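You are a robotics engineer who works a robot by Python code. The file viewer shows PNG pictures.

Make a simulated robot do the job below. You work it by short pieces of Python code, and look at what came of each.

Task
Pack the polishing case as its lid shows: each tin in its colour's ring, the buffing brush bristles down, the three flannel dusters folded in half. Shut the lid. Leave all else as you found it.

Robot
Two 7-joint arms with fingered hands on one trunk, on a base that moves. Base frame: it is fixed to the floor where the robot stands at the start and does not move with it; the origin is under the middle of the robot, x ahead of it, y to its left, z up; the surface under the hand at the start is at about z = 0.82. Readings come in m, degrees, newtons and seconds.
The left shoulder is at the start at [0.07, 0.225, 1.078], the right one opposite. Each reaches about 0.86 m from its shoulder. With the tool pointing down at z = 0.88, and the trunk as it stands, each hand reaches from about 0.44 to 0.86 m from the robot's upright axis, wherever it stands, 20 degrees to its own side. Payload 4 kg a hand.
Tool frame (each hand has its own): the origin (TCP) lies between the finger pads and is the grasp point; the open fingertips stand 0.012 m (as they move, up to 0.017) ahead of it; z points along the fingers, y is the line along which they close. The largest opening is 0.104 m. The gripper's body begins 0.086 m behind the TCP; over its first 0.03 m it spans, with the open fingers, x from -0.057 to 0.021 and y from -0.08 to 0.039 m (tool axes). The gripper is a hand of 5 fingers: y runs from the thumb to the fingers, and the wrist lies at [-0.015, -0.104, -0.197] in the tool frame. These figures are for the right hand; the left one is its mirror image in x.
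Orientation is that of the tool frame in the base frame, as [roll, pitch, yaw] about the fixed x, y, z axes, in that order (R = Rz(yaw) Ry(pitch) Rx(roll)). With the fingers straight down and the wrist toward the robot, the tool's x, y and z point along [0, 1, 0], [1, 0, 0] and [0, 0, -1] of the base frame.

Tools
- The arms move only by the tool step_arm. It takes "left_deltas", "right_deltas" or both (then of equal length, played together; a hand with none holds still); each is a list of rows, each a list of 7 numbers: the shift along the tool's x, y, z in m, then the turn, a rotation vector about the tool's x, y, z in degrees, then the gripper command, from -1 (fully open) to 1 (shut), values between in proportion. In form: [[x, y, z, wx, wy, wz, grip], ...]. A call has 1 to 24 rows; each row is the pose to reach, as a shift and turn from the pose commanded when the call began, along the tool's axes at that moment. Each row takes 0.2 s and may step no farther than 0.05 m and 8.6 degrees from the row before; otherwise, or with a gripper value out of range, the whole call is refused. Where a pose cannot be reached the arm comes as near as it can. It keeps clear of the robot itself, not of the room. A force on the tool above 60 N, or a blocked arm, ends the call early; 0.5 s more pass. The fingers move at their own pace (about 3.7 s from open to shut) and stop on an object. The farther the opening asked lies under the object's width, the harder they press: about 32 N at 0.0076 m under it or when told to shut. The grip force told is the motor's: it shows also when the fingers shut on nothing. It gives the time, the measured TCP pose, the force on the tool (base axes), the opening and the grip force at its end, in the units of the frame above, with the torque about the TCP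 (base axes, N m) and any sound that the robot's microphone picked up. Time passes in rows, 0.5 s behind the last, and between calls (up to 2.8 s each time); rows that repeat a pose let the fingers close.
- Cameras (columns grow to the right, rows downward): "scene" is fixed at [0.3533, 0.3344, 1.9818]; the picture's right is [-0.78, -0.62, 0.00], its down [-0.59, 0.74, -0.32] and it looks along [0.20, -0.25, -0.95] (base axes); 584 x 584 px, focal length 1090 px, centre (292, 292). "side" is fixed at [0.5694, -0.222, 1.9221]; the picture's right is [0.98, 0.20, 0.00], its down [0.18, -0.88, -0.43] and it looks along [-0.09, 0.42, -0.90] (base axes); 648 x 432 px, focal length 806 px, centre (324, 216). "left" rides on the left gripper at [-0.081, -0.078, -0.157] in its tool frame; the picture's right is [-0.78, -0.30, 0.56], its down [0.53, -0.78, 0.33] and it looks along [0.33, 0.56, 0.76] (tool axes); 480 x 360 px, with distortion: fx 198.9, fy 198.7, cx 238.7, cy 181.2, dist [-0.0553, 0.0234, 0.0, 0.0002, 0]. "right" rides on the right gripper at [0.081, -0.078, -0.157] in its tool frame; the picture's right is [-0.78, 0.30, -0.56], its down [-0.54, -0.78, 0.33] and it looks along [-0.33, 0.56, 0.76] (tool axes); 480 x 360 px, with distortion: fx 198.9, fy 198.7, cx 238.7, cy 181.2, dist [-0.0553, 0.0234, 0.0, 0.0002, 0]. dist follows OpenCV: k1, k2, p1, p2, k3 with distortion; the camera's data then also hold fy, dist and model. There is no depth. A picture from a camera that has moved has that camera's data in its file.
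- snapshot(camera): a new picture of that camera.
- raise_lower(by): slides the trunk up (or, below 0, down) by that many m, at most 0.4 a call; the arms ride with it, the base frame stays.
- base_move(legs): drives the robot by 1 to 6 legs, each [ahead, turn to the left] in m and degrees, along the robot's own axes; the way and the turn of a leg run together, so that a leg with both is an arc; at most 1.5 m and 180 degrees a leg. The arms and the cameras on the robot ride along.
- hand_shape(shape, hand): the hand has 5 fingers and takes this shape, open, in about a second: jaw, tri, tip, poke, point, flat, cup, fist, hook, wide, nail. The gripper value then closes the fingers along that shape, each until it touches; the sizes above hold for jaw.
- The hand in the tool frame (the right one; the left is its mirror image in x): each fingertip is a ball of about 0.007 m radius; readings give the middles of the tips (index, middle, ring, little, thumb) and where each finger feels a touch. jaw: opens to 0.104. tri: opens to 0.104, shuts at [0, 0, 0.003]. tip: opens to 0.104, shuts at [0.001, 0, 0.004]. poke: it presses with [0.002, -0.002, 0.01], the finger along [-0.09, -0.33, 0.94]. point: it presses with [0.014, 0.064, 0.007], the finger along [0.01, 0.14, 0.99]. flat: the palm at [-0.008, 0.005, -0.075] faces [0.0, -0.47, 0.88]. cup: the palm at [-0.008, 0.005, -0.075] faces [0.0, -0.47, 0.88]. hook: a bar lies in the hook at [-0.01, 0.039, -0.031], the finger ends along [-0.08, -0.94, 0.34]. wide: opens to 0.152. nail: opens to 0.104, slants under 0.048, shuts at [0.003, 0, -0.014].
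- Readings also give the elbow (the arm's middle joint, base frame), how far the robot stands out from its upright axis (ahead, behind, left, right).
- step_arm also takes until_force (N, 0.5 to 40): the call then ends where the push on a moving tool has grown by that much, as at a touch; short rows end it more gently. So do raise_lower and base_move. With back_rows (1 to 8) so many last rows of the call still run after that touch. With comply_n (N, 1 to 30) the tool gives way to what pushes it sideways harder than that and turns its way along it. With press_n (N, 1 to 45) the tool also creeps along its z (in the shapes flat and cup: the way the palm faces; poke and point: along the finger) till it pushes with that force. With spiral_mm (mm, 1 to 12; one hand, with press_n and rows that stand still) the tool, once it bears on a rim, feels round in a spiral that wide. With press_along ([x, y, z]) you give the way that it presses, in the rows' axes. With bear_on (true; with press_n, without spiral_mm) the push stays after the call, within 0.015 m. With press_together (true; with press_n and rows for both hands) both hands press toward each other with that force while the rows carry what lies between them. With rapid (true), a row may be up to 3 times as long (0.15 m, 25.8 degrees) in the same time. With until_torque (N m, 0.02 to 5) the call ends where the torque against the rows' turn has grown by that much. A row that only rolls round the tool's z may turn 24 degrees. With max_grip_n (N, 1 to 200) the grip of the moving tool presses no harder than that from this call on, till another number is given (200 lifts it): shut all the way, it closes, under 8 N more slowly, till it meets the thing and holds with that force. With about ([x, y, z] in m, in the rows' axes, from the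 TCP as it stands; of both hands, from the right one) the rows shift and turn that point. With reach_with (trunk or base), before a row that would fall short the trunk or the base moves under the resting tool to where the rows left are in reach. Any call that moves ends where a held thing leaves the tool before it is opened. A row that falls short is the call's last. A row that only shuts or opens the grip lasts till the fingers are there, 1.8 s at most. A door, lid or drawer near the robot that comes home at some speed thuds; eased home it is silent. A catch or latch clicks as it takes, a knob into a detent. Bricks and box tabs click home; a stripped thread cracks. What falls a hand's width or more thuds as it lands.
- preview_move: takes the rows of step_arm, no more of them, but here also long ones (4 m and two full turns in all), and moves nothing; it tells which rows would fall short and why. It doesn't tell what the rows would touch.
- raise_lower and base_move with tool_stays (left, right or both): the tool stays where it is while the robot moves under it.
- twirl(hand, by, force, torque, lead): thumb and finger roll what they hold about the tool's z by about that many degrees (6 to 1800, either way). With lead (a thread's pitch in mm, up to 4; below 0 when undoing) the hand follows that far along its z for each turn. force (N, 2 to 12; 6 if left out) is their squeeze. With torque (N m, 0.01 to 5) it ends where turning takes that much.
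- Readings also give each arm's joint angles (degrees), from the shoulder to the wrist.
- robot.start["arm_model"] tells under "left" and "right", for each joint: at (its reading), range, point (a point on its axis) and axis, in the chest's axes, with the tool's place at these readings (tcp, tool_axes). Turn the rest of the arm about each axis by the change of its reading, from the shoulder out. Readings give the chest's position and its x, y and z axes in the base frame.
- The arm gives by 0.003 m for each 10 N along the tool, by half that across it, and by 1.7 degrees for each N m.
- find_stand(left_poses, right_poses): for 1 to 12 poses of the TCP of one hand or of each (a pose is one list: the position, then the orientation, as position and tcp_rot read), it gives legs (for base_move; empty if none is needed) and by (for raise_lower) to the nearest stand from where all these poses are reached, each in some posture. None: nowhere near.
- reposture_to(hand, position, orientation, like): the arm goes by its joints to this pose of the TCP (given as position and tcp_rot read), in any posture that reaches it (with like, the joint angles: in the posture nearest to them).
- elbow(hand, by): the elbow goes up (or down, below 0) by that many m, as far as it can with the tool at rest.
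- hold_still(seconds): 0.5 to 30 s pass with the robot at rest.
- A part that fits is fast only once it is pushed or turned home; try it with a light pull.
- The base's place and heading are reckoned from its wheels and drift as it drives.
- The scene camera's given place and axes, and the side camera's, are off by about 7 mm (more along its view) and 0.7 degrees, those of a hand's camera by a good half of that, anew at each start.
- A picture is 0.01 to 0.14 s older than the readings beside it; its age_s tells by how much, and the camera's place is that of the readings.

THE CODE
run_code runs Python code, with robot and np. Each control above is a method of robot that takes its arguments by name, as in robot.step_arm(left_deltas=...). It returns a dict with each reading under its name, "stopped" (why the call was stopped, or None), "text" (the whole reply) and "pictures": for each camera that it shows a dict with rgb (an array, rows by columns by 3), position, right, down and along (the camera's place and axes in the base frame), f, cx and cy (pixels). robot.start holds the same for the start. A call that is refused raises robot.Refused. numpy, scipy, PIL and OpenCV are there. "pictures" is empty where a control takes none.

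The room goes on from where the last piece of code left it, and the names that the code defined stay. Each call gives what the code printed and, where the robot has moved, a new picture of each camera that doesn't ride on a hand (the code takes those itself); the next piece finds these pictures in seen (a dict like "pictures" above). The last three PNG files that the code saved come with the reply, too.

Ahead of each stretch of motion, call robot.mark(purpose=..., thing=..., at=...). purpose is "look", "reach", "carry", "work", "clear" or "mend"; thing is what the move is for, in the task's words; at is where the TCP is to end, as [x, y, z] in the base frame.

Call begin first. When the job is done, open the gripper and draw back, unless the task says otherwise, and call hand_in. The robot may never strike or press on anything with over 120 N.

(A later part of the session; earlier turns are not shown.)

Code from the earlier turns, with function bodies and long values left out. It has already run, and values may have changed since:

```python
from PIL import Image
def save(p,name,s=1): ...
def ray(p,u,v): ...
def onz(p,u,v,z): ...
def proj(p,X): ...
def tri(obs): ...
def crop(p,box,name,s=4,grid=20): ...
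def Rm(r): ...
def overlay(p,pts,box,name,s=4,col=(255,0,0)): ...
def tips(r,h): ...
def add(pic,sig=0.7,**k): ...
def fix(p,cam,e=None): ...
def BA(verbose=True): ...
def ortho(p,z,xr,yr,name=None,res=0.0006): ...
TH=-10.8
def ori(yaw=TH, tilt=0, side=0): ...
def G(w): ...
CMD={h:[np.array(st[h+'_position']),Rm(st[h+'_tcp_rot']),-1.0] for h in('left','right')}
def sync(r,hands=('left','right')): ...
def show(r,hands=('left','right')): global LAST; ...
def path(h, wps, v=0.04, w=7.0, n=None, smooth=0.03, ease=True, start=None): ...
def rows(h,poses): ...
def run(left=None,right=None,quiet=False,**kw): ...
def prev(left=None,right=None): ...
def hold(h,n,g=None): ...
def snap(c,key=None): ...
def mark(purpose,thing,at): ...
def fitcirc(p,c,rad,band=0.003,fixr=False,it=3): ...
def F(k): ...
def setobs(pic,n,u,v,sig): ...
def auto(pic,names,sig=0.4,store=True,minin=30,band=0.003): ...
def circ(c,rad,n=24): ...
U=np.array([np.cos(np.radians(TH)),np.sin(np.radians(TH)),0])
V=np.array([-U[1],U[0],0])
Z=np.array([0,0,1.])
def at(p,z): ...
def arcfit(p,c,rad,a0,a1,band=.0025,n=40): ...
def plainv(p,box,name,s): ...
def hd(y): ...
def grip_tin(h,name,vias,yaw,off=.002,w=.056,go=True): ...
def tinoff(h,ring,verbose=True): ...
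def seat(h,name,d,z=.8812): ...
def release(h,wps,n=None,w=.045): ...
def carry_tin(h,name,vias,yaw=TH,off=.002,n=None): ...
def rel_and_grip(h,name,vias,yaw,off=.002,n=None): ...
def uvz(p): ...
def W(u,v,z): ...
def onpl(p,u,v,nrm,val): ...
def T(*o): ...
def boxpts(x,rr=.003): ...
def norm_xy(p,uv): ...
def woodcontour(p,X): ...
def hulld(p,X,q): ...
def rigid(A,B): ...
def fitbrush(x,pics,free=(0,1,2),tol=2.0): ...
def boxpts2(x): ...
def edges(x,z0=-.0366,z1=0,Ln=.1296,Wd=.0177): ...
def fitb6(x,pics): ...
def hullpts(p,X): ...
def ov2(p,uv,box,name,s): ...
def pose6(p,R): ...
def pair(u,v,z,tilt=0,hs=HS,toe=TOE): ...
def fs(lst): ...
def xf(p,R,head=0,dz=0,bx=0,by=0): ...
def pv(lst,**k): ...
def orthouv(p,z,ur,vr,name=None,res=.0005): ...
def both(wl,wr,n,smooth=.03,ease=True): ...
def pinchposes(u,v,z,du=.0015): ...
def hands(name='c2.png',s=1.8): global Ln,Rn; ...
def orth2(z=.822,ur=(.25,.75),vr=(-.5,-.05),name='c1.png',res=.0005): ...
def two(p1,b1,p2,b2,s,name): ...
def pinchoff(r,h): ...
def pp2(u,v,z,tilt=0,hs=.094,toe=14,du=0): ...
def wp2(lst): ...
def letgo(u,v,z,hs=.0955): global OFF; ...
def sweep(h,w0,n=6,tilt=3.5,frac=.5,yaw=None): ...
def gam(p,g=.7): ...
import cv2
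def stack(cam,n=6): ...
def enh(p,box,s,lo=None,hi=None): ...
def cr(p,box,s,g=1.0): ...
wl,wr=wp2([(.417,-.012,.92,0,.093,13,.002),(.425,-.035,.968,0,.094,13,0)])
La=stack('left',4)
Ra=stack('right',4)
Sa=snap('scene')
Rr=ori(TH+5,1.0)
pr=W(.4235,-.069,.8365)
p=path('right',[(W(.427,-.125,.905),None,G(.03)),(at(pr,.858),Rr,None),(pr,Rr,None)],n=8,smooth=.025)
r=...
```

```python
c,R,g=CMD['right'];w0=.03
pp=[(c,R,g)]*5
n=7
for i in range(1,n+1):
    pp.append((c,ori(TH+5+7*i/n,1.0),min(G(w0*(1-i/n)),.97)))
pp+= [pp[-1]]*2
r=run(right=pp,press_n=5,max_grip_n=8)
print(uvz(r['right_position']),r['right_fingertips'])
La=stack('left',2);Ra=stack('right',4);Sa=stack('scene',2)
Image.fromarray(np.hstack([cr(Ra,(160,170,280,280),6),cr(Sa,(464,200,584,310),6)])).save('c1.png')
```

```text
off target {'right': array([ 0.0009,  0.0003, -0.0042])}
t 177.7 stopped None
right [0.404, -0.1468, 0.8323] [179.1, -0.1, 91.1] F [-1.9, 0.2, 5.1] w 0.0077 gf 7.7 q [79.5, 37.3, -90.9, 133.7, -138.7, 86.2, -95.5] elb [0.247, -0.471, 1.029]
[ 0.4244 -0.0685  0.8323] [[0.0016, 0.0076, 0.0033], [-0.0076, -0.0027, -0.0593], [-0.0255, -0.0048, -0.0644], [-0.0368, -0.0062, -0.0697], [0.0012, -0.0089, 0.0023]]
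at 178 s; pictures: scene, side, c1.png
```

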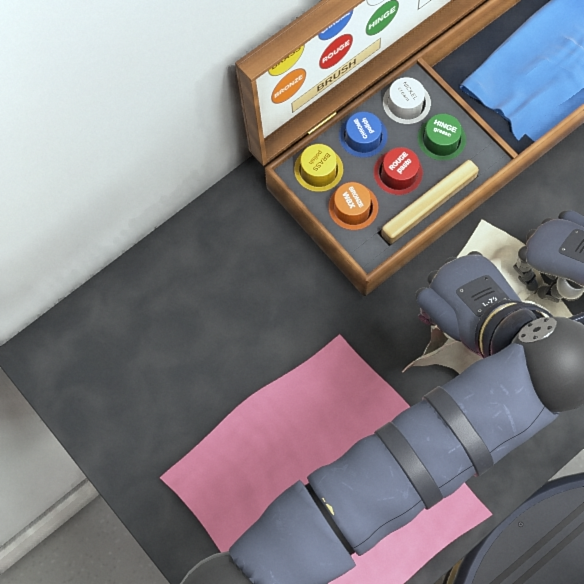

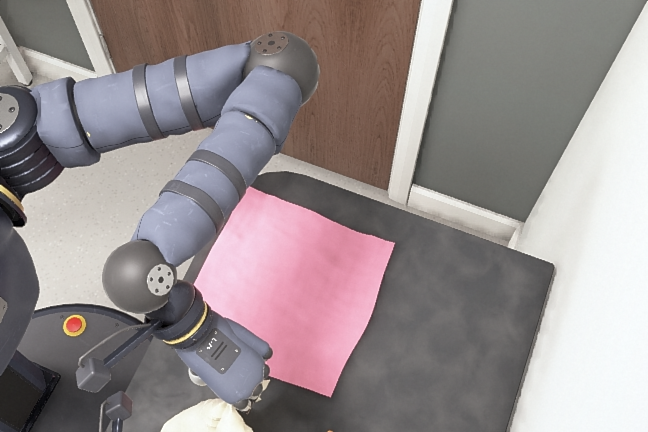

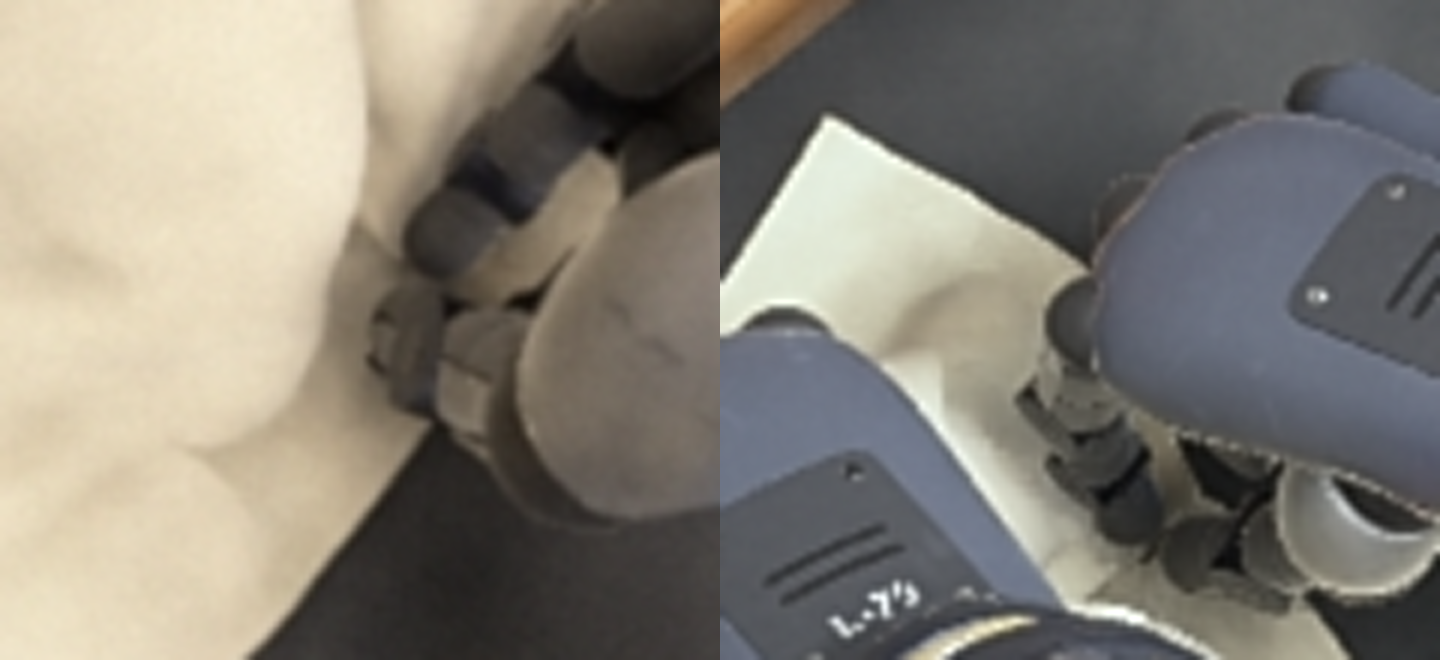

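```python
Rr=ori(TH+13,0)
p=path('right',[(W(.425,-.075,.845),None,None),(W(.426,-.101,.877),Rr,None),(W(.427,-.121,.92),Rr,None),(W(.428,-.1265,.969),Rr,None)],n=9,smooth=.015)
mark('work','cream flannel duster',p[-1][0])
r=run(right=p)
print(uvz(r['right_position']),r['right_fingertips'])
hands()
```

```text
t 179.9 stopped None
right [0.3964, -0.2046, 0.9668] [179.7, 0.2, 92.1] F [-1.9, -0.4, -0.6] w 0.0072 gf 8.7 q [95.1, 48.7, -76.0, 134.8, -110.5, 88.6, -109.1] elb [0.198, -0.513, 1.104]
[ 0.4277 -0.1267  0.9668] [[0.0016, 0.0076, 0.0033], [-0.0076, -0.0027, -0.0593], [-0.0255, -0.0048, -0.0644], [-0.0368, -0.0062, -0.0697], [-0.0012, -0.0076, 0.0016]]
at 180 s; pictures: scene, side, c2.png
```

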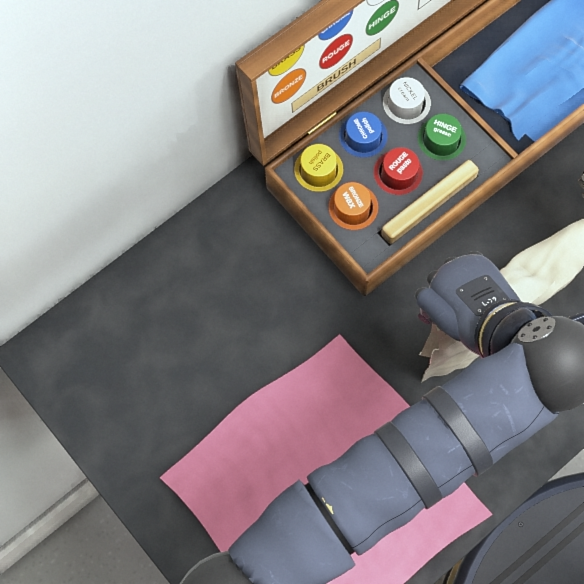

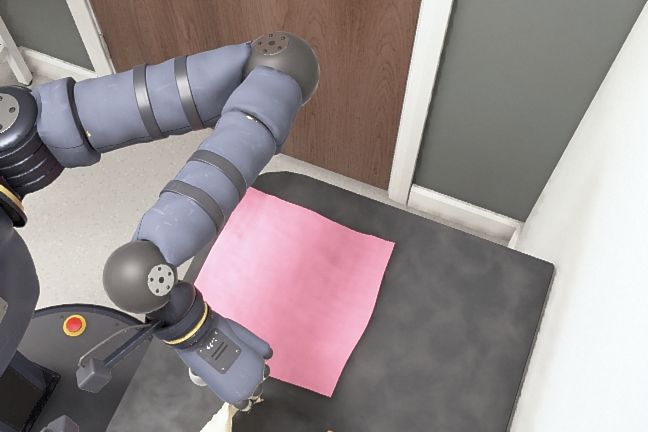

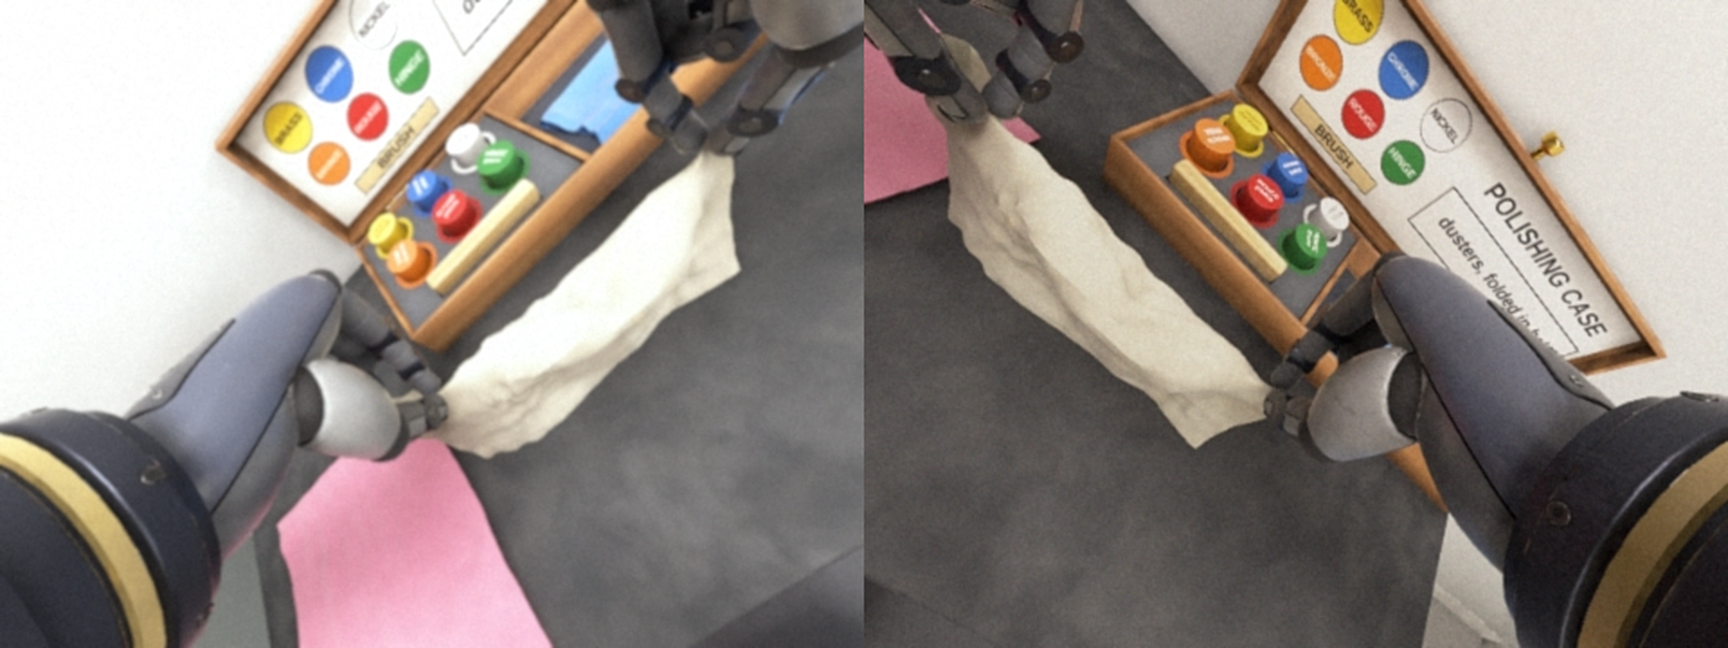

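```python
La=stack('left',4);Ra=stack('right',4);Sa=stack('scene',2);Da=stack('side',2)
Image.fromarray(np.hstack([cr(La,(220,60,430,270),4,2.2),cr(Ra,(20,10,240,220+0),4,1.5)[:840]])).save('c1.png')
Image.fromarray(cr(Ra,(20,40,260,270),5,1.5)).save('c2.png')
```

```text
at 182 s; pictures: c1.png, c2.png
```

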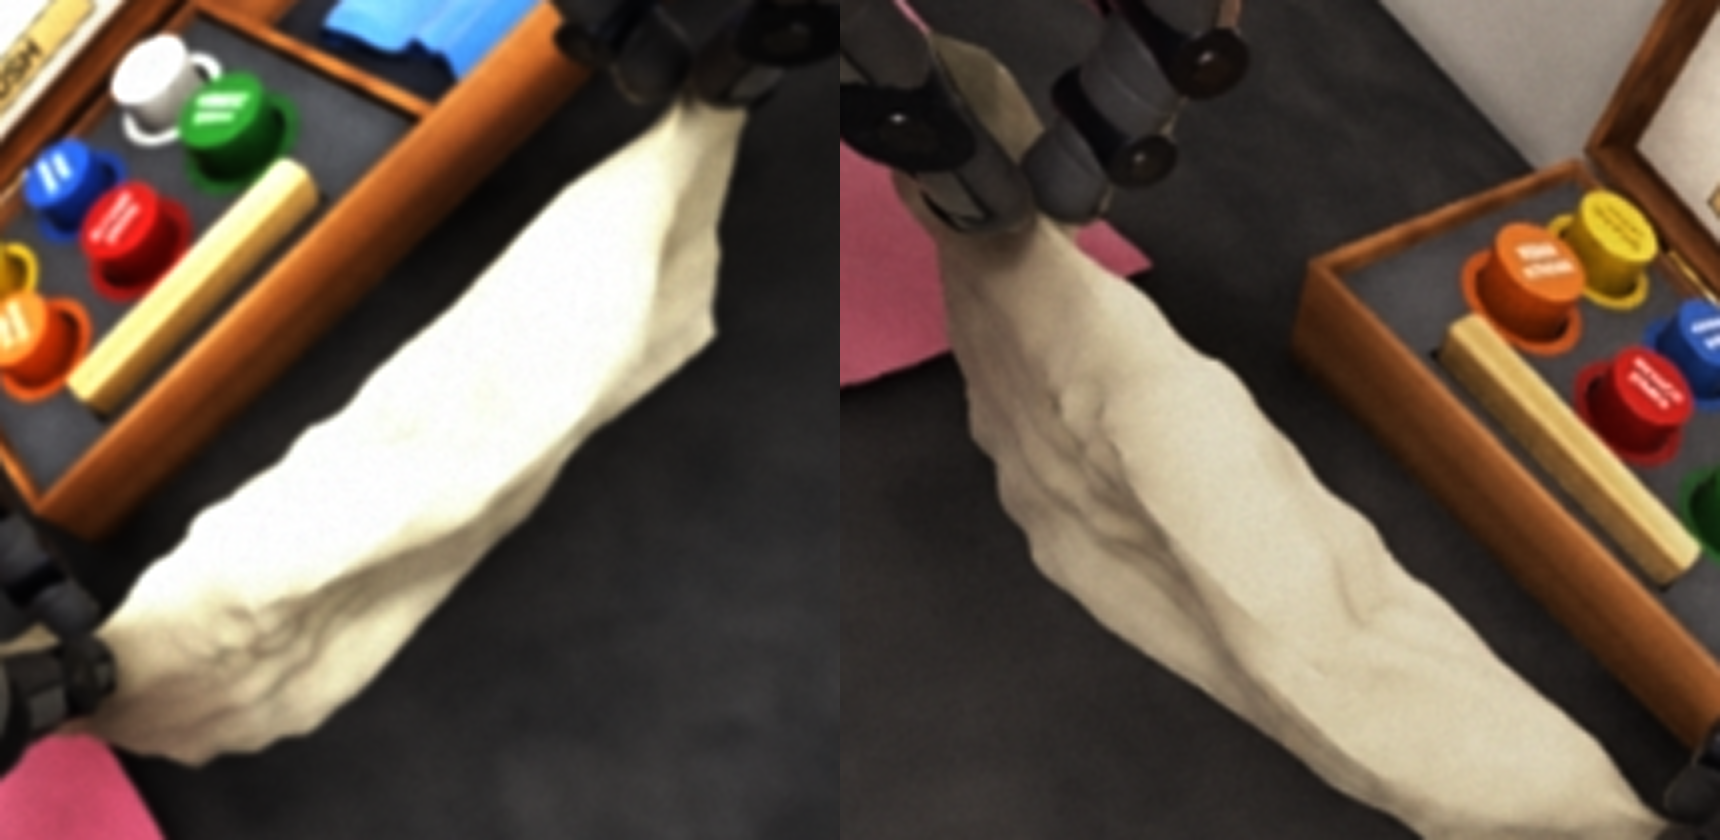

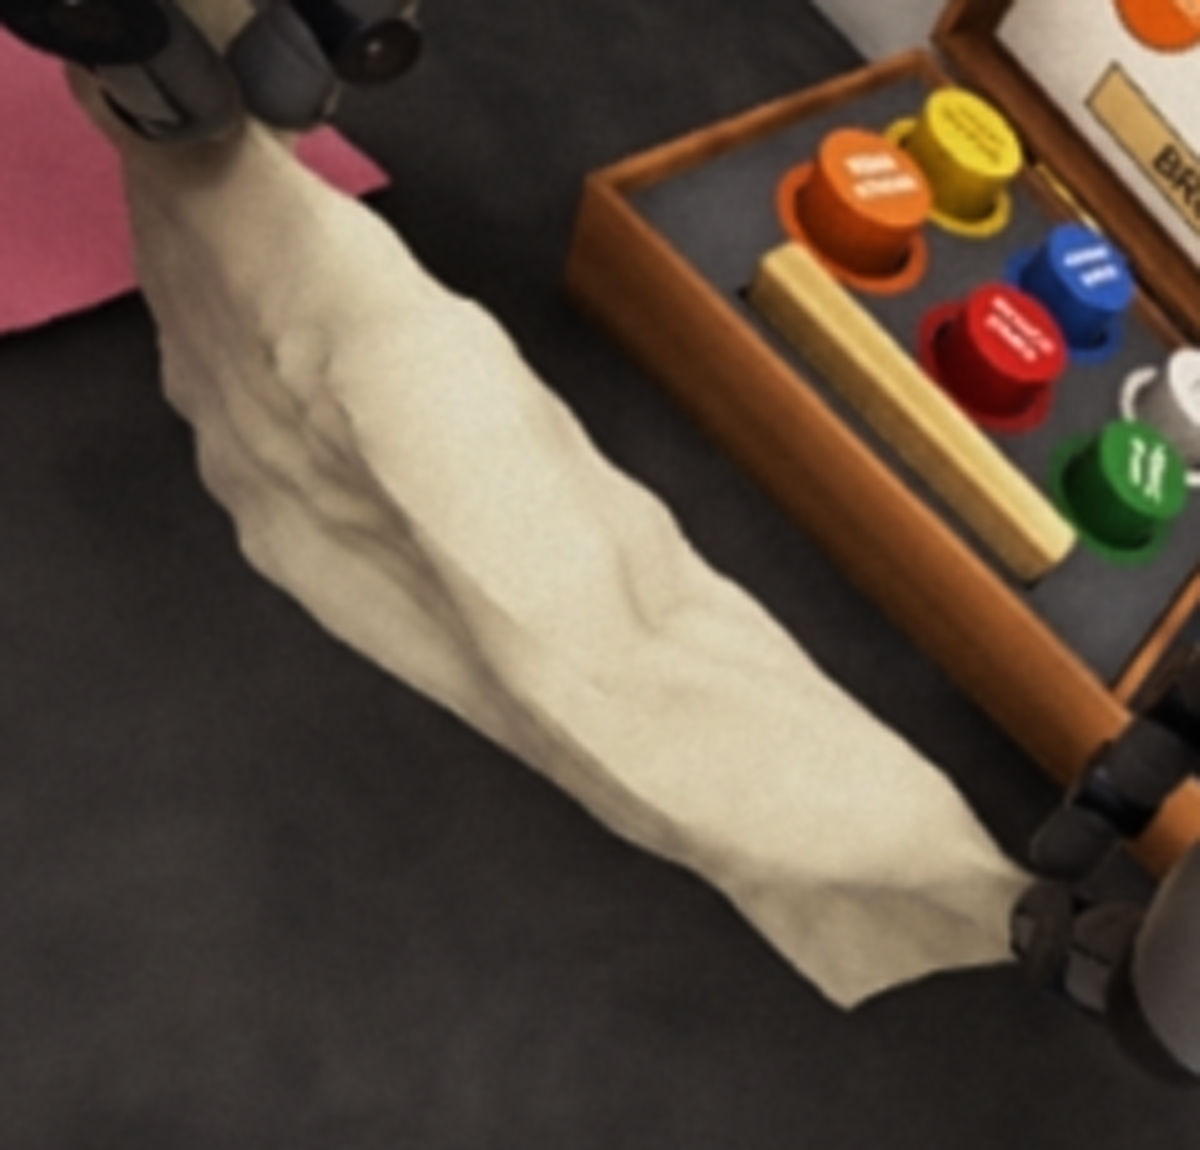

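```python
for nm,a,b in[('corner NR',(398.8,143.8),(189.6,241.6)),('crumple',(278,216),(81,109)),('mid',(341,157),(148,165)),('NL edge',(297,243),(69,152)),('NL2',(269,251),(53,118))]:
    X,e=tri([(La,*a),(Ra,*b)]);print(nm,uvz(X),e)
for h in('left','right'): print(h,uvz(r[h+'_position']),r[h+'_wrist_force'])
```

```text
corner NR [ 0.4271 -0.1408  0.8226] [0.0006, 0.0006]
crumple [0.4132 0.0306 0.9464] [0.0004, 0.0004]
mid [ 0.4016 -0.0435  0.9768] [0.0014, 0.0014]
NL edge [0.4137 0.0569 0.8259] [0.0004, 0.0004]
NL2 [0.4293 0.0977 0.8353] [0.0, 0.0]
left [0.4282 0.0612 0.9693] [1.4, -0.9, 1.3]
right [ 0.4277 -0.1267  0.9668] [-1.9, -0.4, -0.6]
at 182 s; pictures: none, as the robot has not moved
```

```python
Image.fromarray(cr(Sa,(384,190,584,400),5,1.5)).save('c1.png')
Image.fromarray(cr(Da,(170,362,300,432),8,1.5)).save('c2.png')
print(uvz(La['position']),uvz(Ra['position']),uvz(Sa['position']),uvz(Da['position']))
```

```text
[ 0.3308 -0.0058  1.1299] [ 0.3365 -0.0685  1.1204] [0.2886 0.3937 1.98  ] [ 0.6019 -0.1087  1.9183]
at 182 s; pictures: c1.png, c2.png
```

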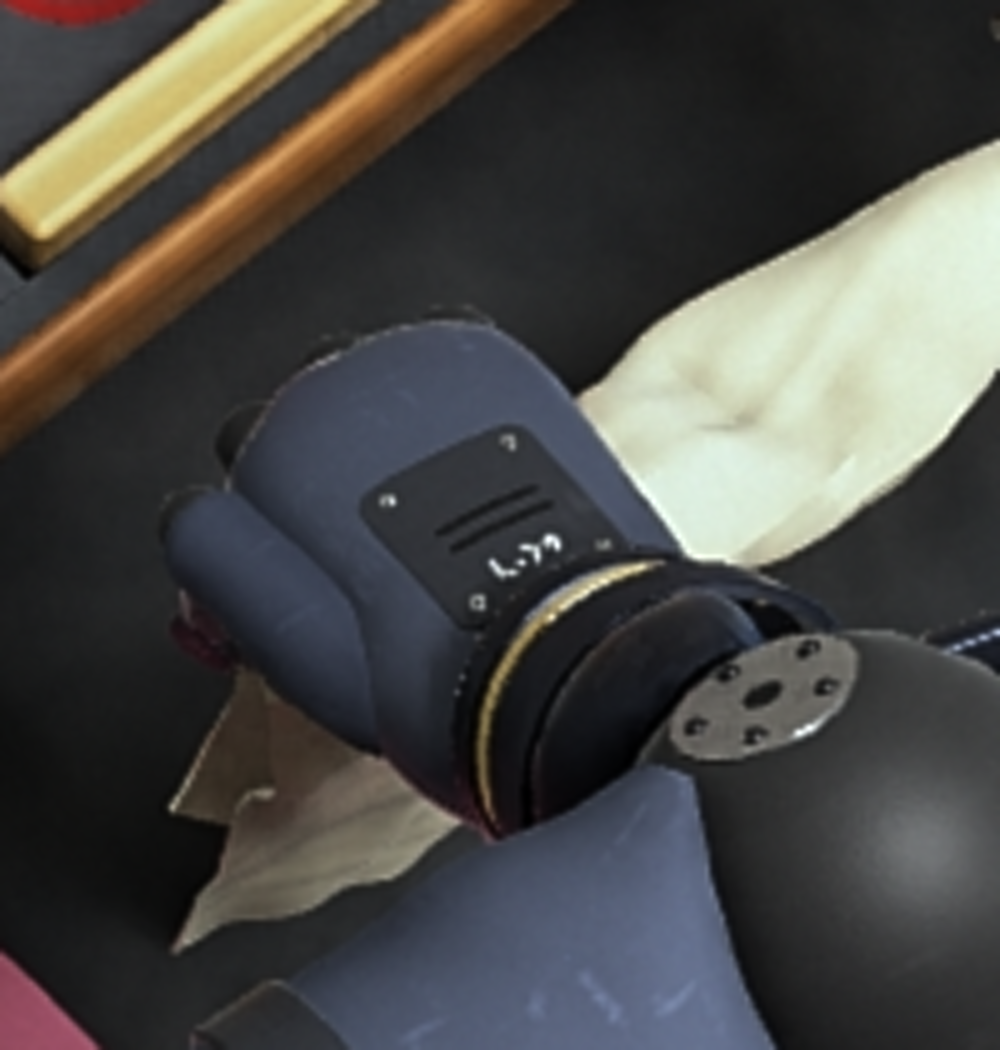

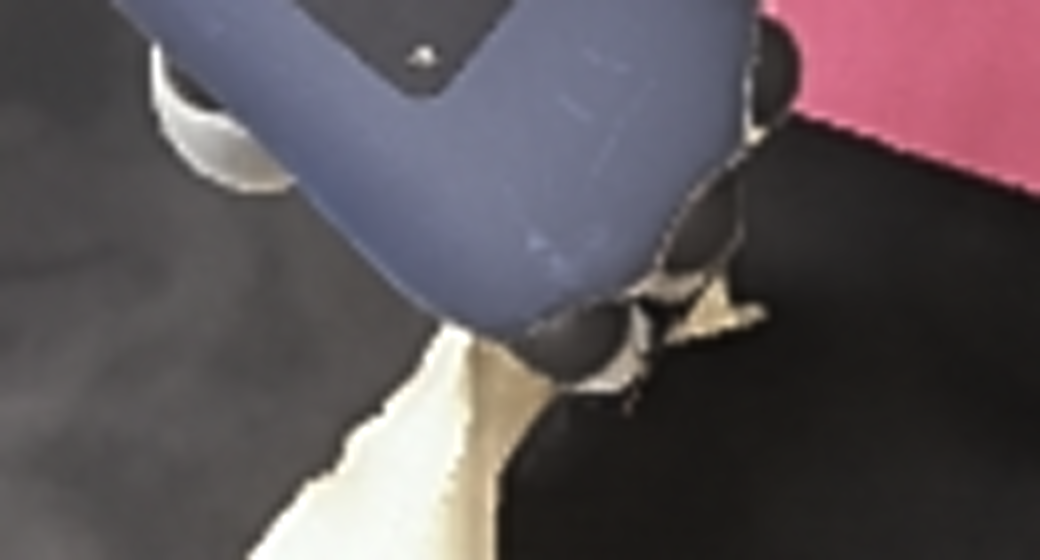

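```python
X,e=tri([(Sa,418.4,352),(Da,265.6,401)]);print('FL',uvz(X),e)
for z in(.83,.84,.85,.86,.87):
    X=onz(Sa,419,380,z);print(z,uvz(X),proj(La,X).round(1),proj(Ra,X).round(1),proj(Da,X).round(1))
for z in(.83,.84,.85,.86,.87):
    X=onz(La,398.8,143.8,z);Y=onz(Ra,189.6,241.6,z);print(z,uvz(X),uvz(Y))
```

```text
FL [0.4519 0.0898 0.8569] [0.0002, 0.0002]
0.83 [0.4318 0.1032 0.83  ] [[267.1 252. ]] [[ 52.  116.3]] [[256.9 390.9]]
0.84 [0.4306 0.1057 0.84  ] [[263.4 253.3]] [[ 47.7 110.4]] [[256.4 387. ]]
0.85 [0.4294 0.1082 0.85  ] [[259.6 254.7]] [[ 42.9 104. ]] [[255.8 383.1]]
0.86 [0.4281 0.1107 0.86  ] [[255.6 256.1]] [[37.8 97. ]] [[255.2 379.1]]
0.87 [0.4269 0.1133 0.87  ] [[251.3 257.6]] [[32.1 89.4]] [[254.6 375.1]]
0.83 [ 0.4242 -0.1375  0.83  ] [ 0.4255 -0.1391  0.83  ]
0.84 [ 0.4211 -0.1331  0.84  ] [ 0.4225 -0.1366  0.84  ]
0.85 [ 0.4179 -0.1287  0.85  ] [ 0.4194 -0.1342  0.85  ]
0.86 [ 0.4148 -0.1243  0.86  ] [ 0.4163 -0.1318  0.86  ]
0.87 [ 0.4117 -0.1199  0.87  ] [ 0.4133 -0.1293  0.87  ]
at 182 s; pictures: none, as the robot has not moved
```

```python
OFF={h:pinchoff(r,h) for h in('left','right')};print(OFF)
HSC=.098;VC=-.297
wl,wr=wp2([(.44,-.10,1.0,0,.097,11),(.49,-.26,1.022,6,HSC,10),(.57,VC,1.022,16,HSC,10),(.65,VC,1.018,26,HSC,10),(.684,VC,1.0,28,HSC,10)])
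d=both(wl,wr,22,smooth=.04)
_=prev(**d)
wl2,wr2=wp2([(.684,VC,1.0,28,HSC,10),(.686,VC,.947,28,HSC,10),(.66,VC,.928,20,HSC,10),(.63,VC,.9,10,HSC,10),(.60,VC,.872,0,HSC,10),(.585,VC,.852,-5,HSC,10)])
_=prev(left=d['left'][::3]+[(p,R,CMD['left'][2]) for p,R,g in wl2],right=d['right'][::3]+[(p,R,CMD['right'][2]) for p,R,g in wr2])
```

```text
{'left': array([-0.0022, -0.0014,  0.0026]), 'right': array([0.0002, 0.    , 0.0024])}
every row is in reach
left fingertips at the last pose, as now bent (base frame): [[0.642, -0.326, 1.002], [0.611, -0.303, 1.052], [0.614, -0.286, 1.058], [0.614, -0.273, 1.062], [0.63, -0.32, 0.997]]
right fingertips at the last pose, as now bent (base frame): [[0.604, -0.516, 1.002], [0.566, -0.524, 1.052], [0.561, -0.541, 1.056], [0.558, -0.553, 1.06], [0.591, -0.516, 0.995]]
every row is in reach
left fingertips at the last pose, as now bent (base frame): [[0.545, -0.308, 0.85], [0.545, -0.297, 0.912], [0.551, -0.281, 0.919], [0.554, -0.269, 0.925], [0.532, -0.302, 0.852]]
right fingertips at the last pose, as now bent (base frame): [[0.508, -0.497, 0.849], [0.503, -0.506, 0.912], [0.501, -0.523, 0.918], [0.501, -0.535, 0.923], [0.493, -0.498, 0.852]]
at 182 s; pictures: scene, side
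```

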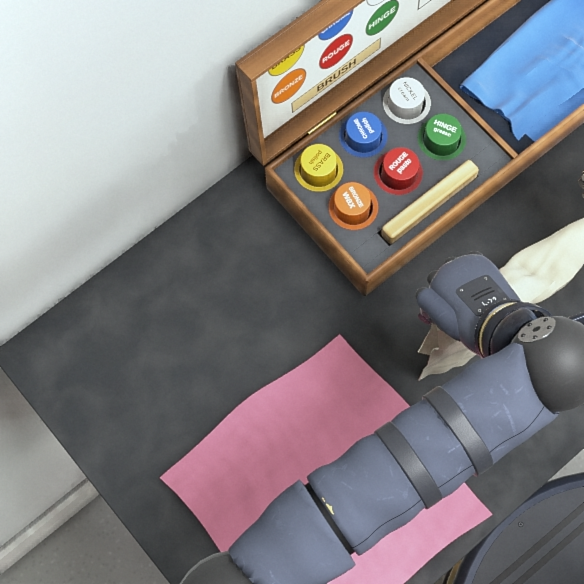

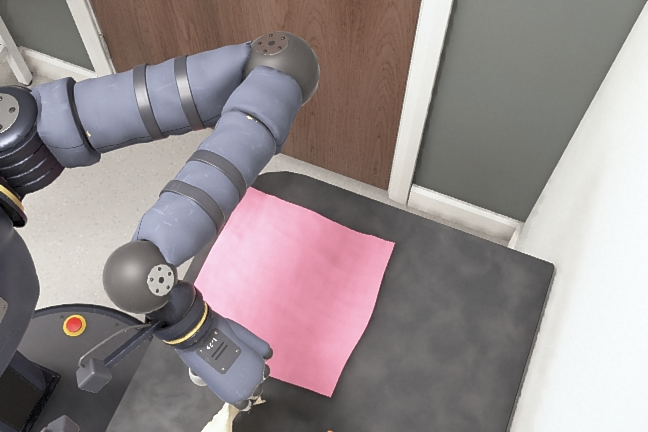

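```python
mark('carry','cream flannel duster',d['left'][-1][0])
r=run(**d)
for h in('left','right'): print(h,uvz(r[h+'_position']),r[h+'_fingertips'][0],r[h+'_fingertips'][4])
hands()
```

```text
t 186.7 stopped None
left [0.6359, -0.322, 1.0022] [152.1, -0.1, 69.1] F [2.1, 0.9, 1.4] w 0.0053 gf 8.4 q [97.7, -10.0, -91.7, 60.9, 36.4, -65.4, 76.3] elb [0.411, 0.063, 1.119]
right [0.5972, -0.5165, 1.0007] [151.9, 0.1, 89.3] F [-2.5, -0.6, -1.5] w 0.0072 gf 7.5 q [83.9, 66.0, -73.2, 87.2, -107.0, 37.1, -165.0] elb [0.108, -0.554, 1.067]
left [ 0.685  -0.1971  1.0022] [-0.0024, 0.0057, 0.0035] [-0.0003, -0.0061, 0.0018]
right [ 0.6834 -0.3954  1.0007] [0.0016, 0.0076, 0.0033] [-0.0012, -0.0076, 0.0016]
at 187 s; pictures: scene, side, c2.png
```

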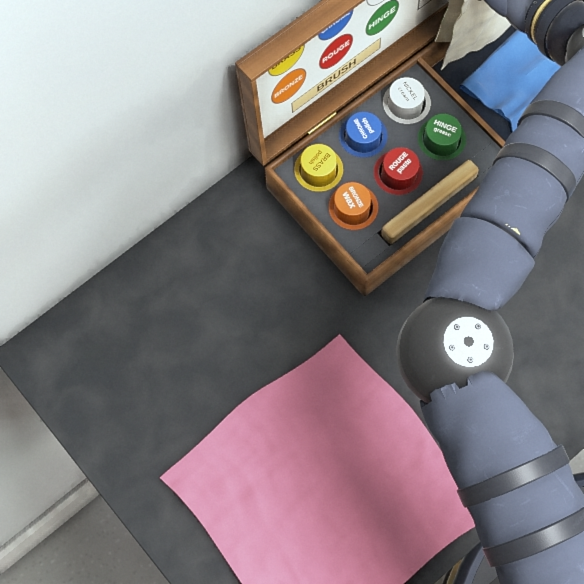

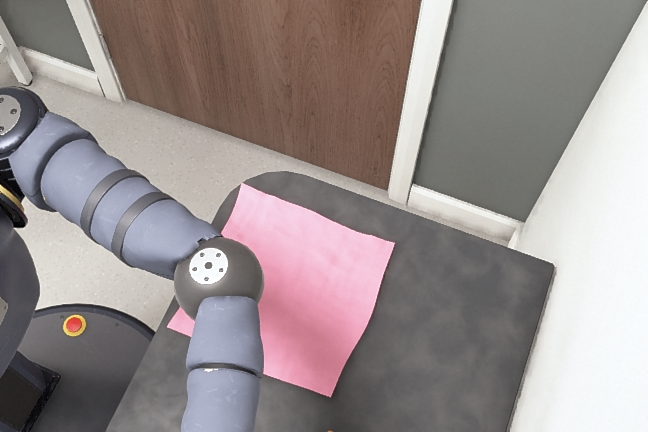

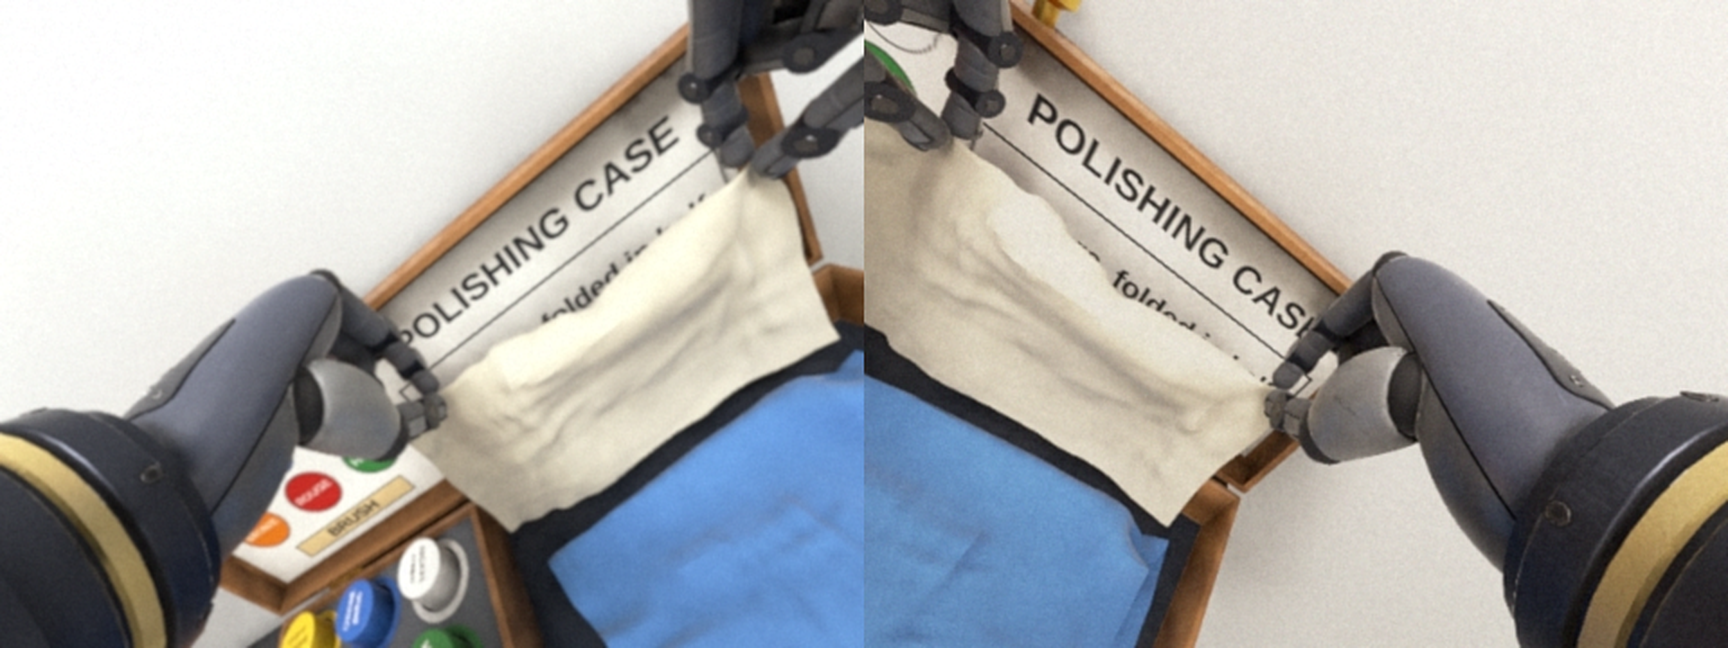

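```python
La=stack('left',4);Ra=stack('right',4);Sa=stack('scene',3)
def front(p,u0,vr=(-.46,-.13),zr=(.82,1.03),res=.0004):
    vs=np.arange(vr[1],vr[0],-res);zs=np.arange(zr[1],zr[0],-res)
    VV,ZZ=np.meshgrid(vs,zs);X=u0*U+VV.reshape(-1,1)*V+ZZ.reshape(-1,1)*Z
    q=proj(p,X).astype(np.float32)
    im=cv2.remap(p['rgb'].astype(np.float32),q[:,0].reshape(VV.shape),q[:,1].reshape(VV.shape),cv2.INTER_CUBIC)
    im=np.ascontiguousarray((np.clip(im/255,0,1)**1.4*255).astype(np.uint8))
    for z in np.arange(.82,1.03,.02):
        y=int((zr[1]-z)/res);cv2.putText(im,'%.2f'%z,(0,y),0,.4,(255,0,0))
        for v in np.arange(-.45,-.13,.05):
            x=int((vr[1]-v)/res);cv2.drawMarker(im,(x,y),(0,255,255),0,5)
            if z>1.01: cv2.putText(im,'%.2f'%v,(x-15,12),0,.4,(255,0,0))
    return im
Image.fromarray(np.hstack([front(La,.684),front(Ra,.684)])).save('c1.png')
Image.fromarray(cr(Sa,(410,0,570,130),7,.8)).save('c2.png')
for nm,a,b in[('NR',(840/1.8,338/1.8),((1168-864)/1.8,526/1.8))]:
    X,e=tri([(La,*a),(Ra,*b)]);print(nm,uvz(X),e)
```

```text
NR [ 0.6776 -0.4061  0.858 ] [0.0006, 0.0006]
at 188 s; pictures: c1.png, c2.png
```

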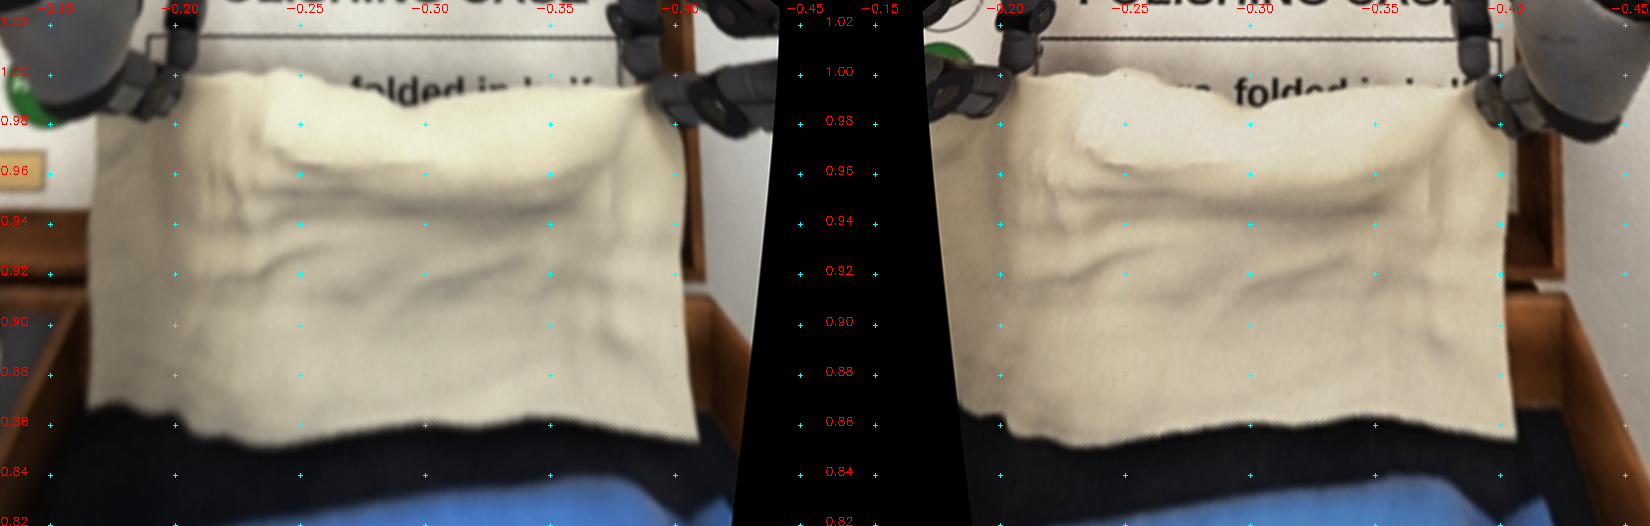

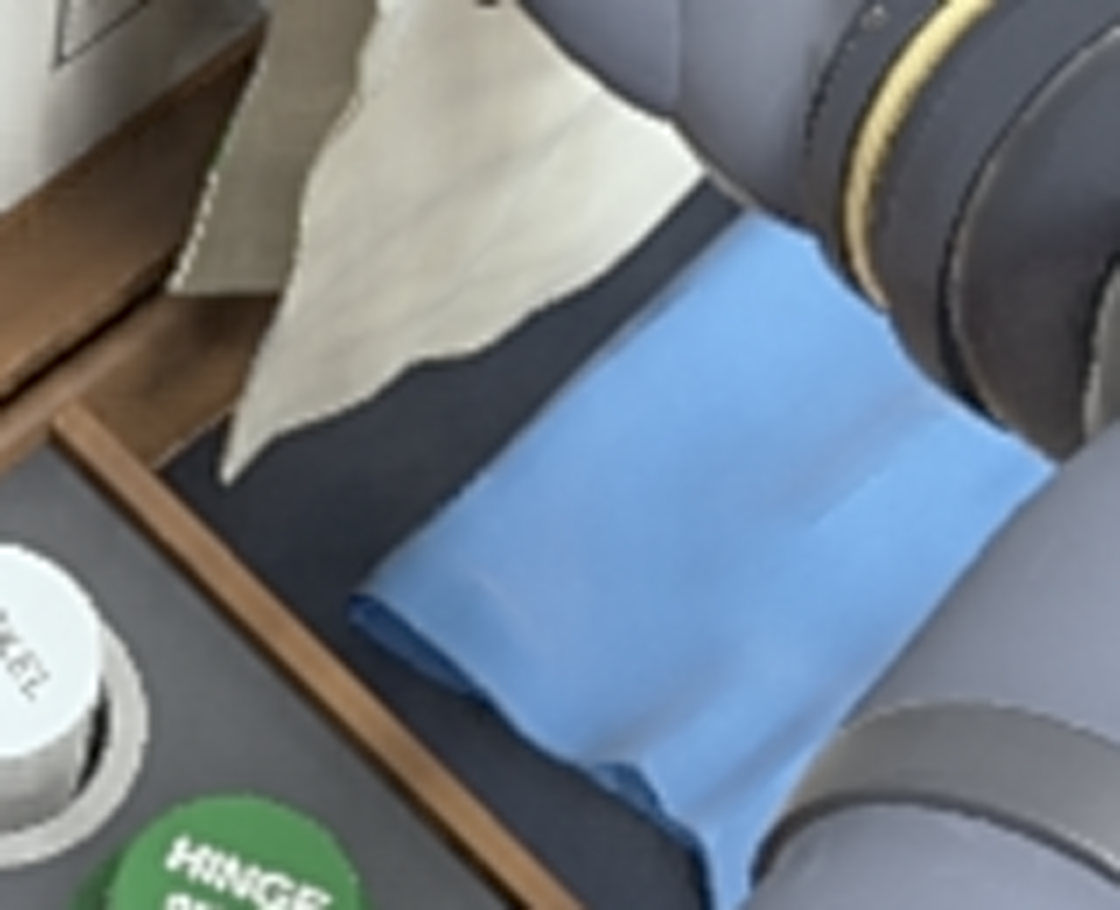

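```python
VC=-.301
wl,wr=wp2([(.688,VC,.987,28,HSC,10),(.674,VC,.947,25,HSC,10),(.65,VC,.921,18,HSC,10),(.62,VC,.891,8,HSC,11),(.592,VC,.864,0,HSC,12)])
d=both(wl,wr,16,smooth=.008)
mark('carry','cream flannel duster',d['left'][-1][0])
r=run(**d)
for h in('left','right'): print(h,uvz(r[h+'_position']),r[h+'_fingertips'][0],r[h+'_fingertips'][4])
hands();orth2(z=.838,ur=(.5,.75))
```

```text
t 192.0 stopped None
left [0.5464, -0.3092, 0.8655] [-179.8, 0.0, 67.1] F [2.0, 0.8, -0.3] w 0.0053 gf 7.7 q [87.8, -12.1, -89.2, 60.6, 54.1, -73.6, 66.8] elb [0.408, 0.052, 1.064]
right [0.5069, -0.5039, 0.8645] [-180.0, 0.2, 91.0] F [0.0, 0.2, -0.6] w 0.0072 gf 8.0 q [80.9, 68.4, -80.4, 91.3, -100.5, 54.8, -168.4] elb [0.094, -0.557, 1.057]
left [ 0.5947 -0.2013  0.8655] [-0.0024, 0.0057, 0.0035] [-0.0017, -0.0082, 0.0029]
right [ 0.5923 -0.4     0.8645] [0.0016, 0.0076, 0.0033] [-0.0012, -0.0076, 0.0016]
at 192 s; pictures: scene, side, c2.png, c1.png
```

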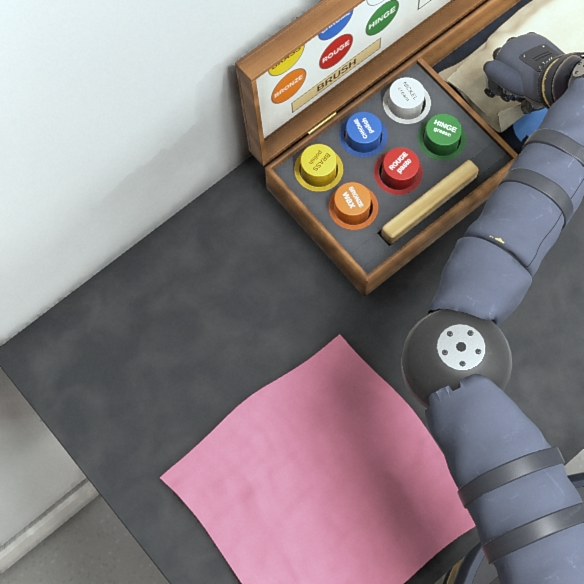

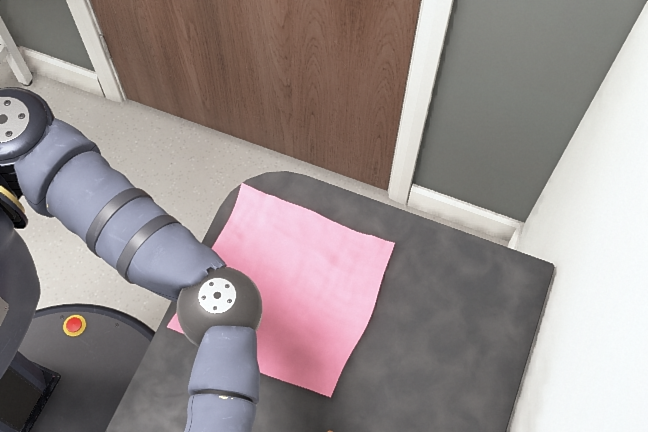

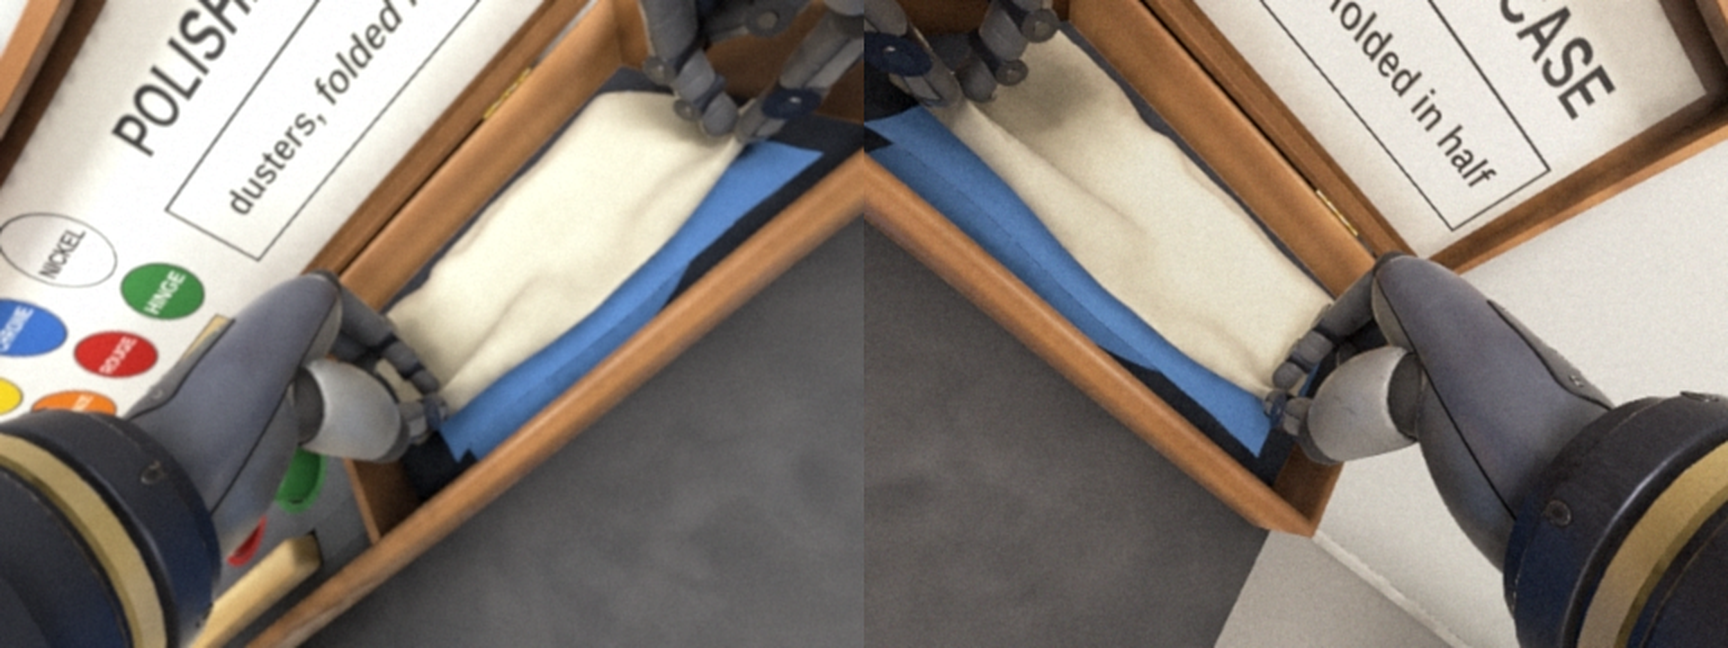

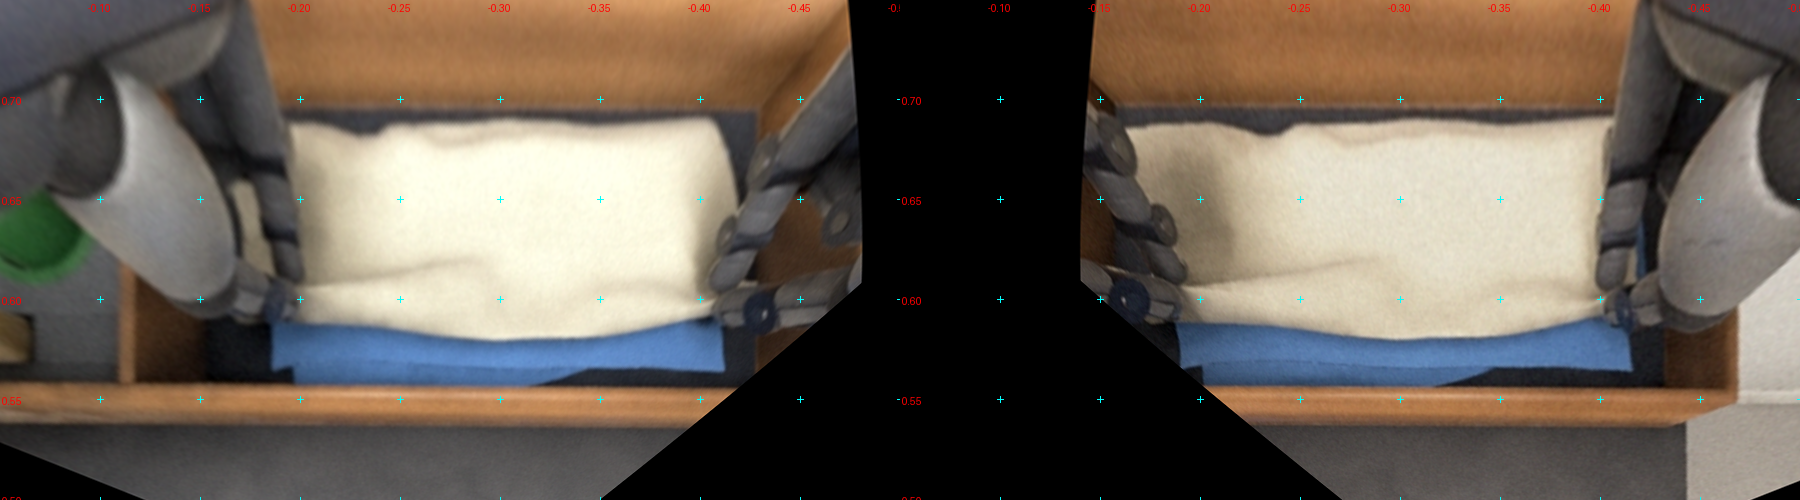

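```python
La=stack('left',6);Ra=stack('right',6);Sa=stack('scene',4)
Image.fromarray(np.hstack([cr(La,(200,30,430,240),4,2.5),cr(Ra,(40,10,270,220),4,2.0)])).save('c1.png')
Image.fromarray(cr(Sa,(420,0,584,150),7,1.0)).save('c2.png')
```

```text
at 192 s; pictures: c1.png, c2.png
```

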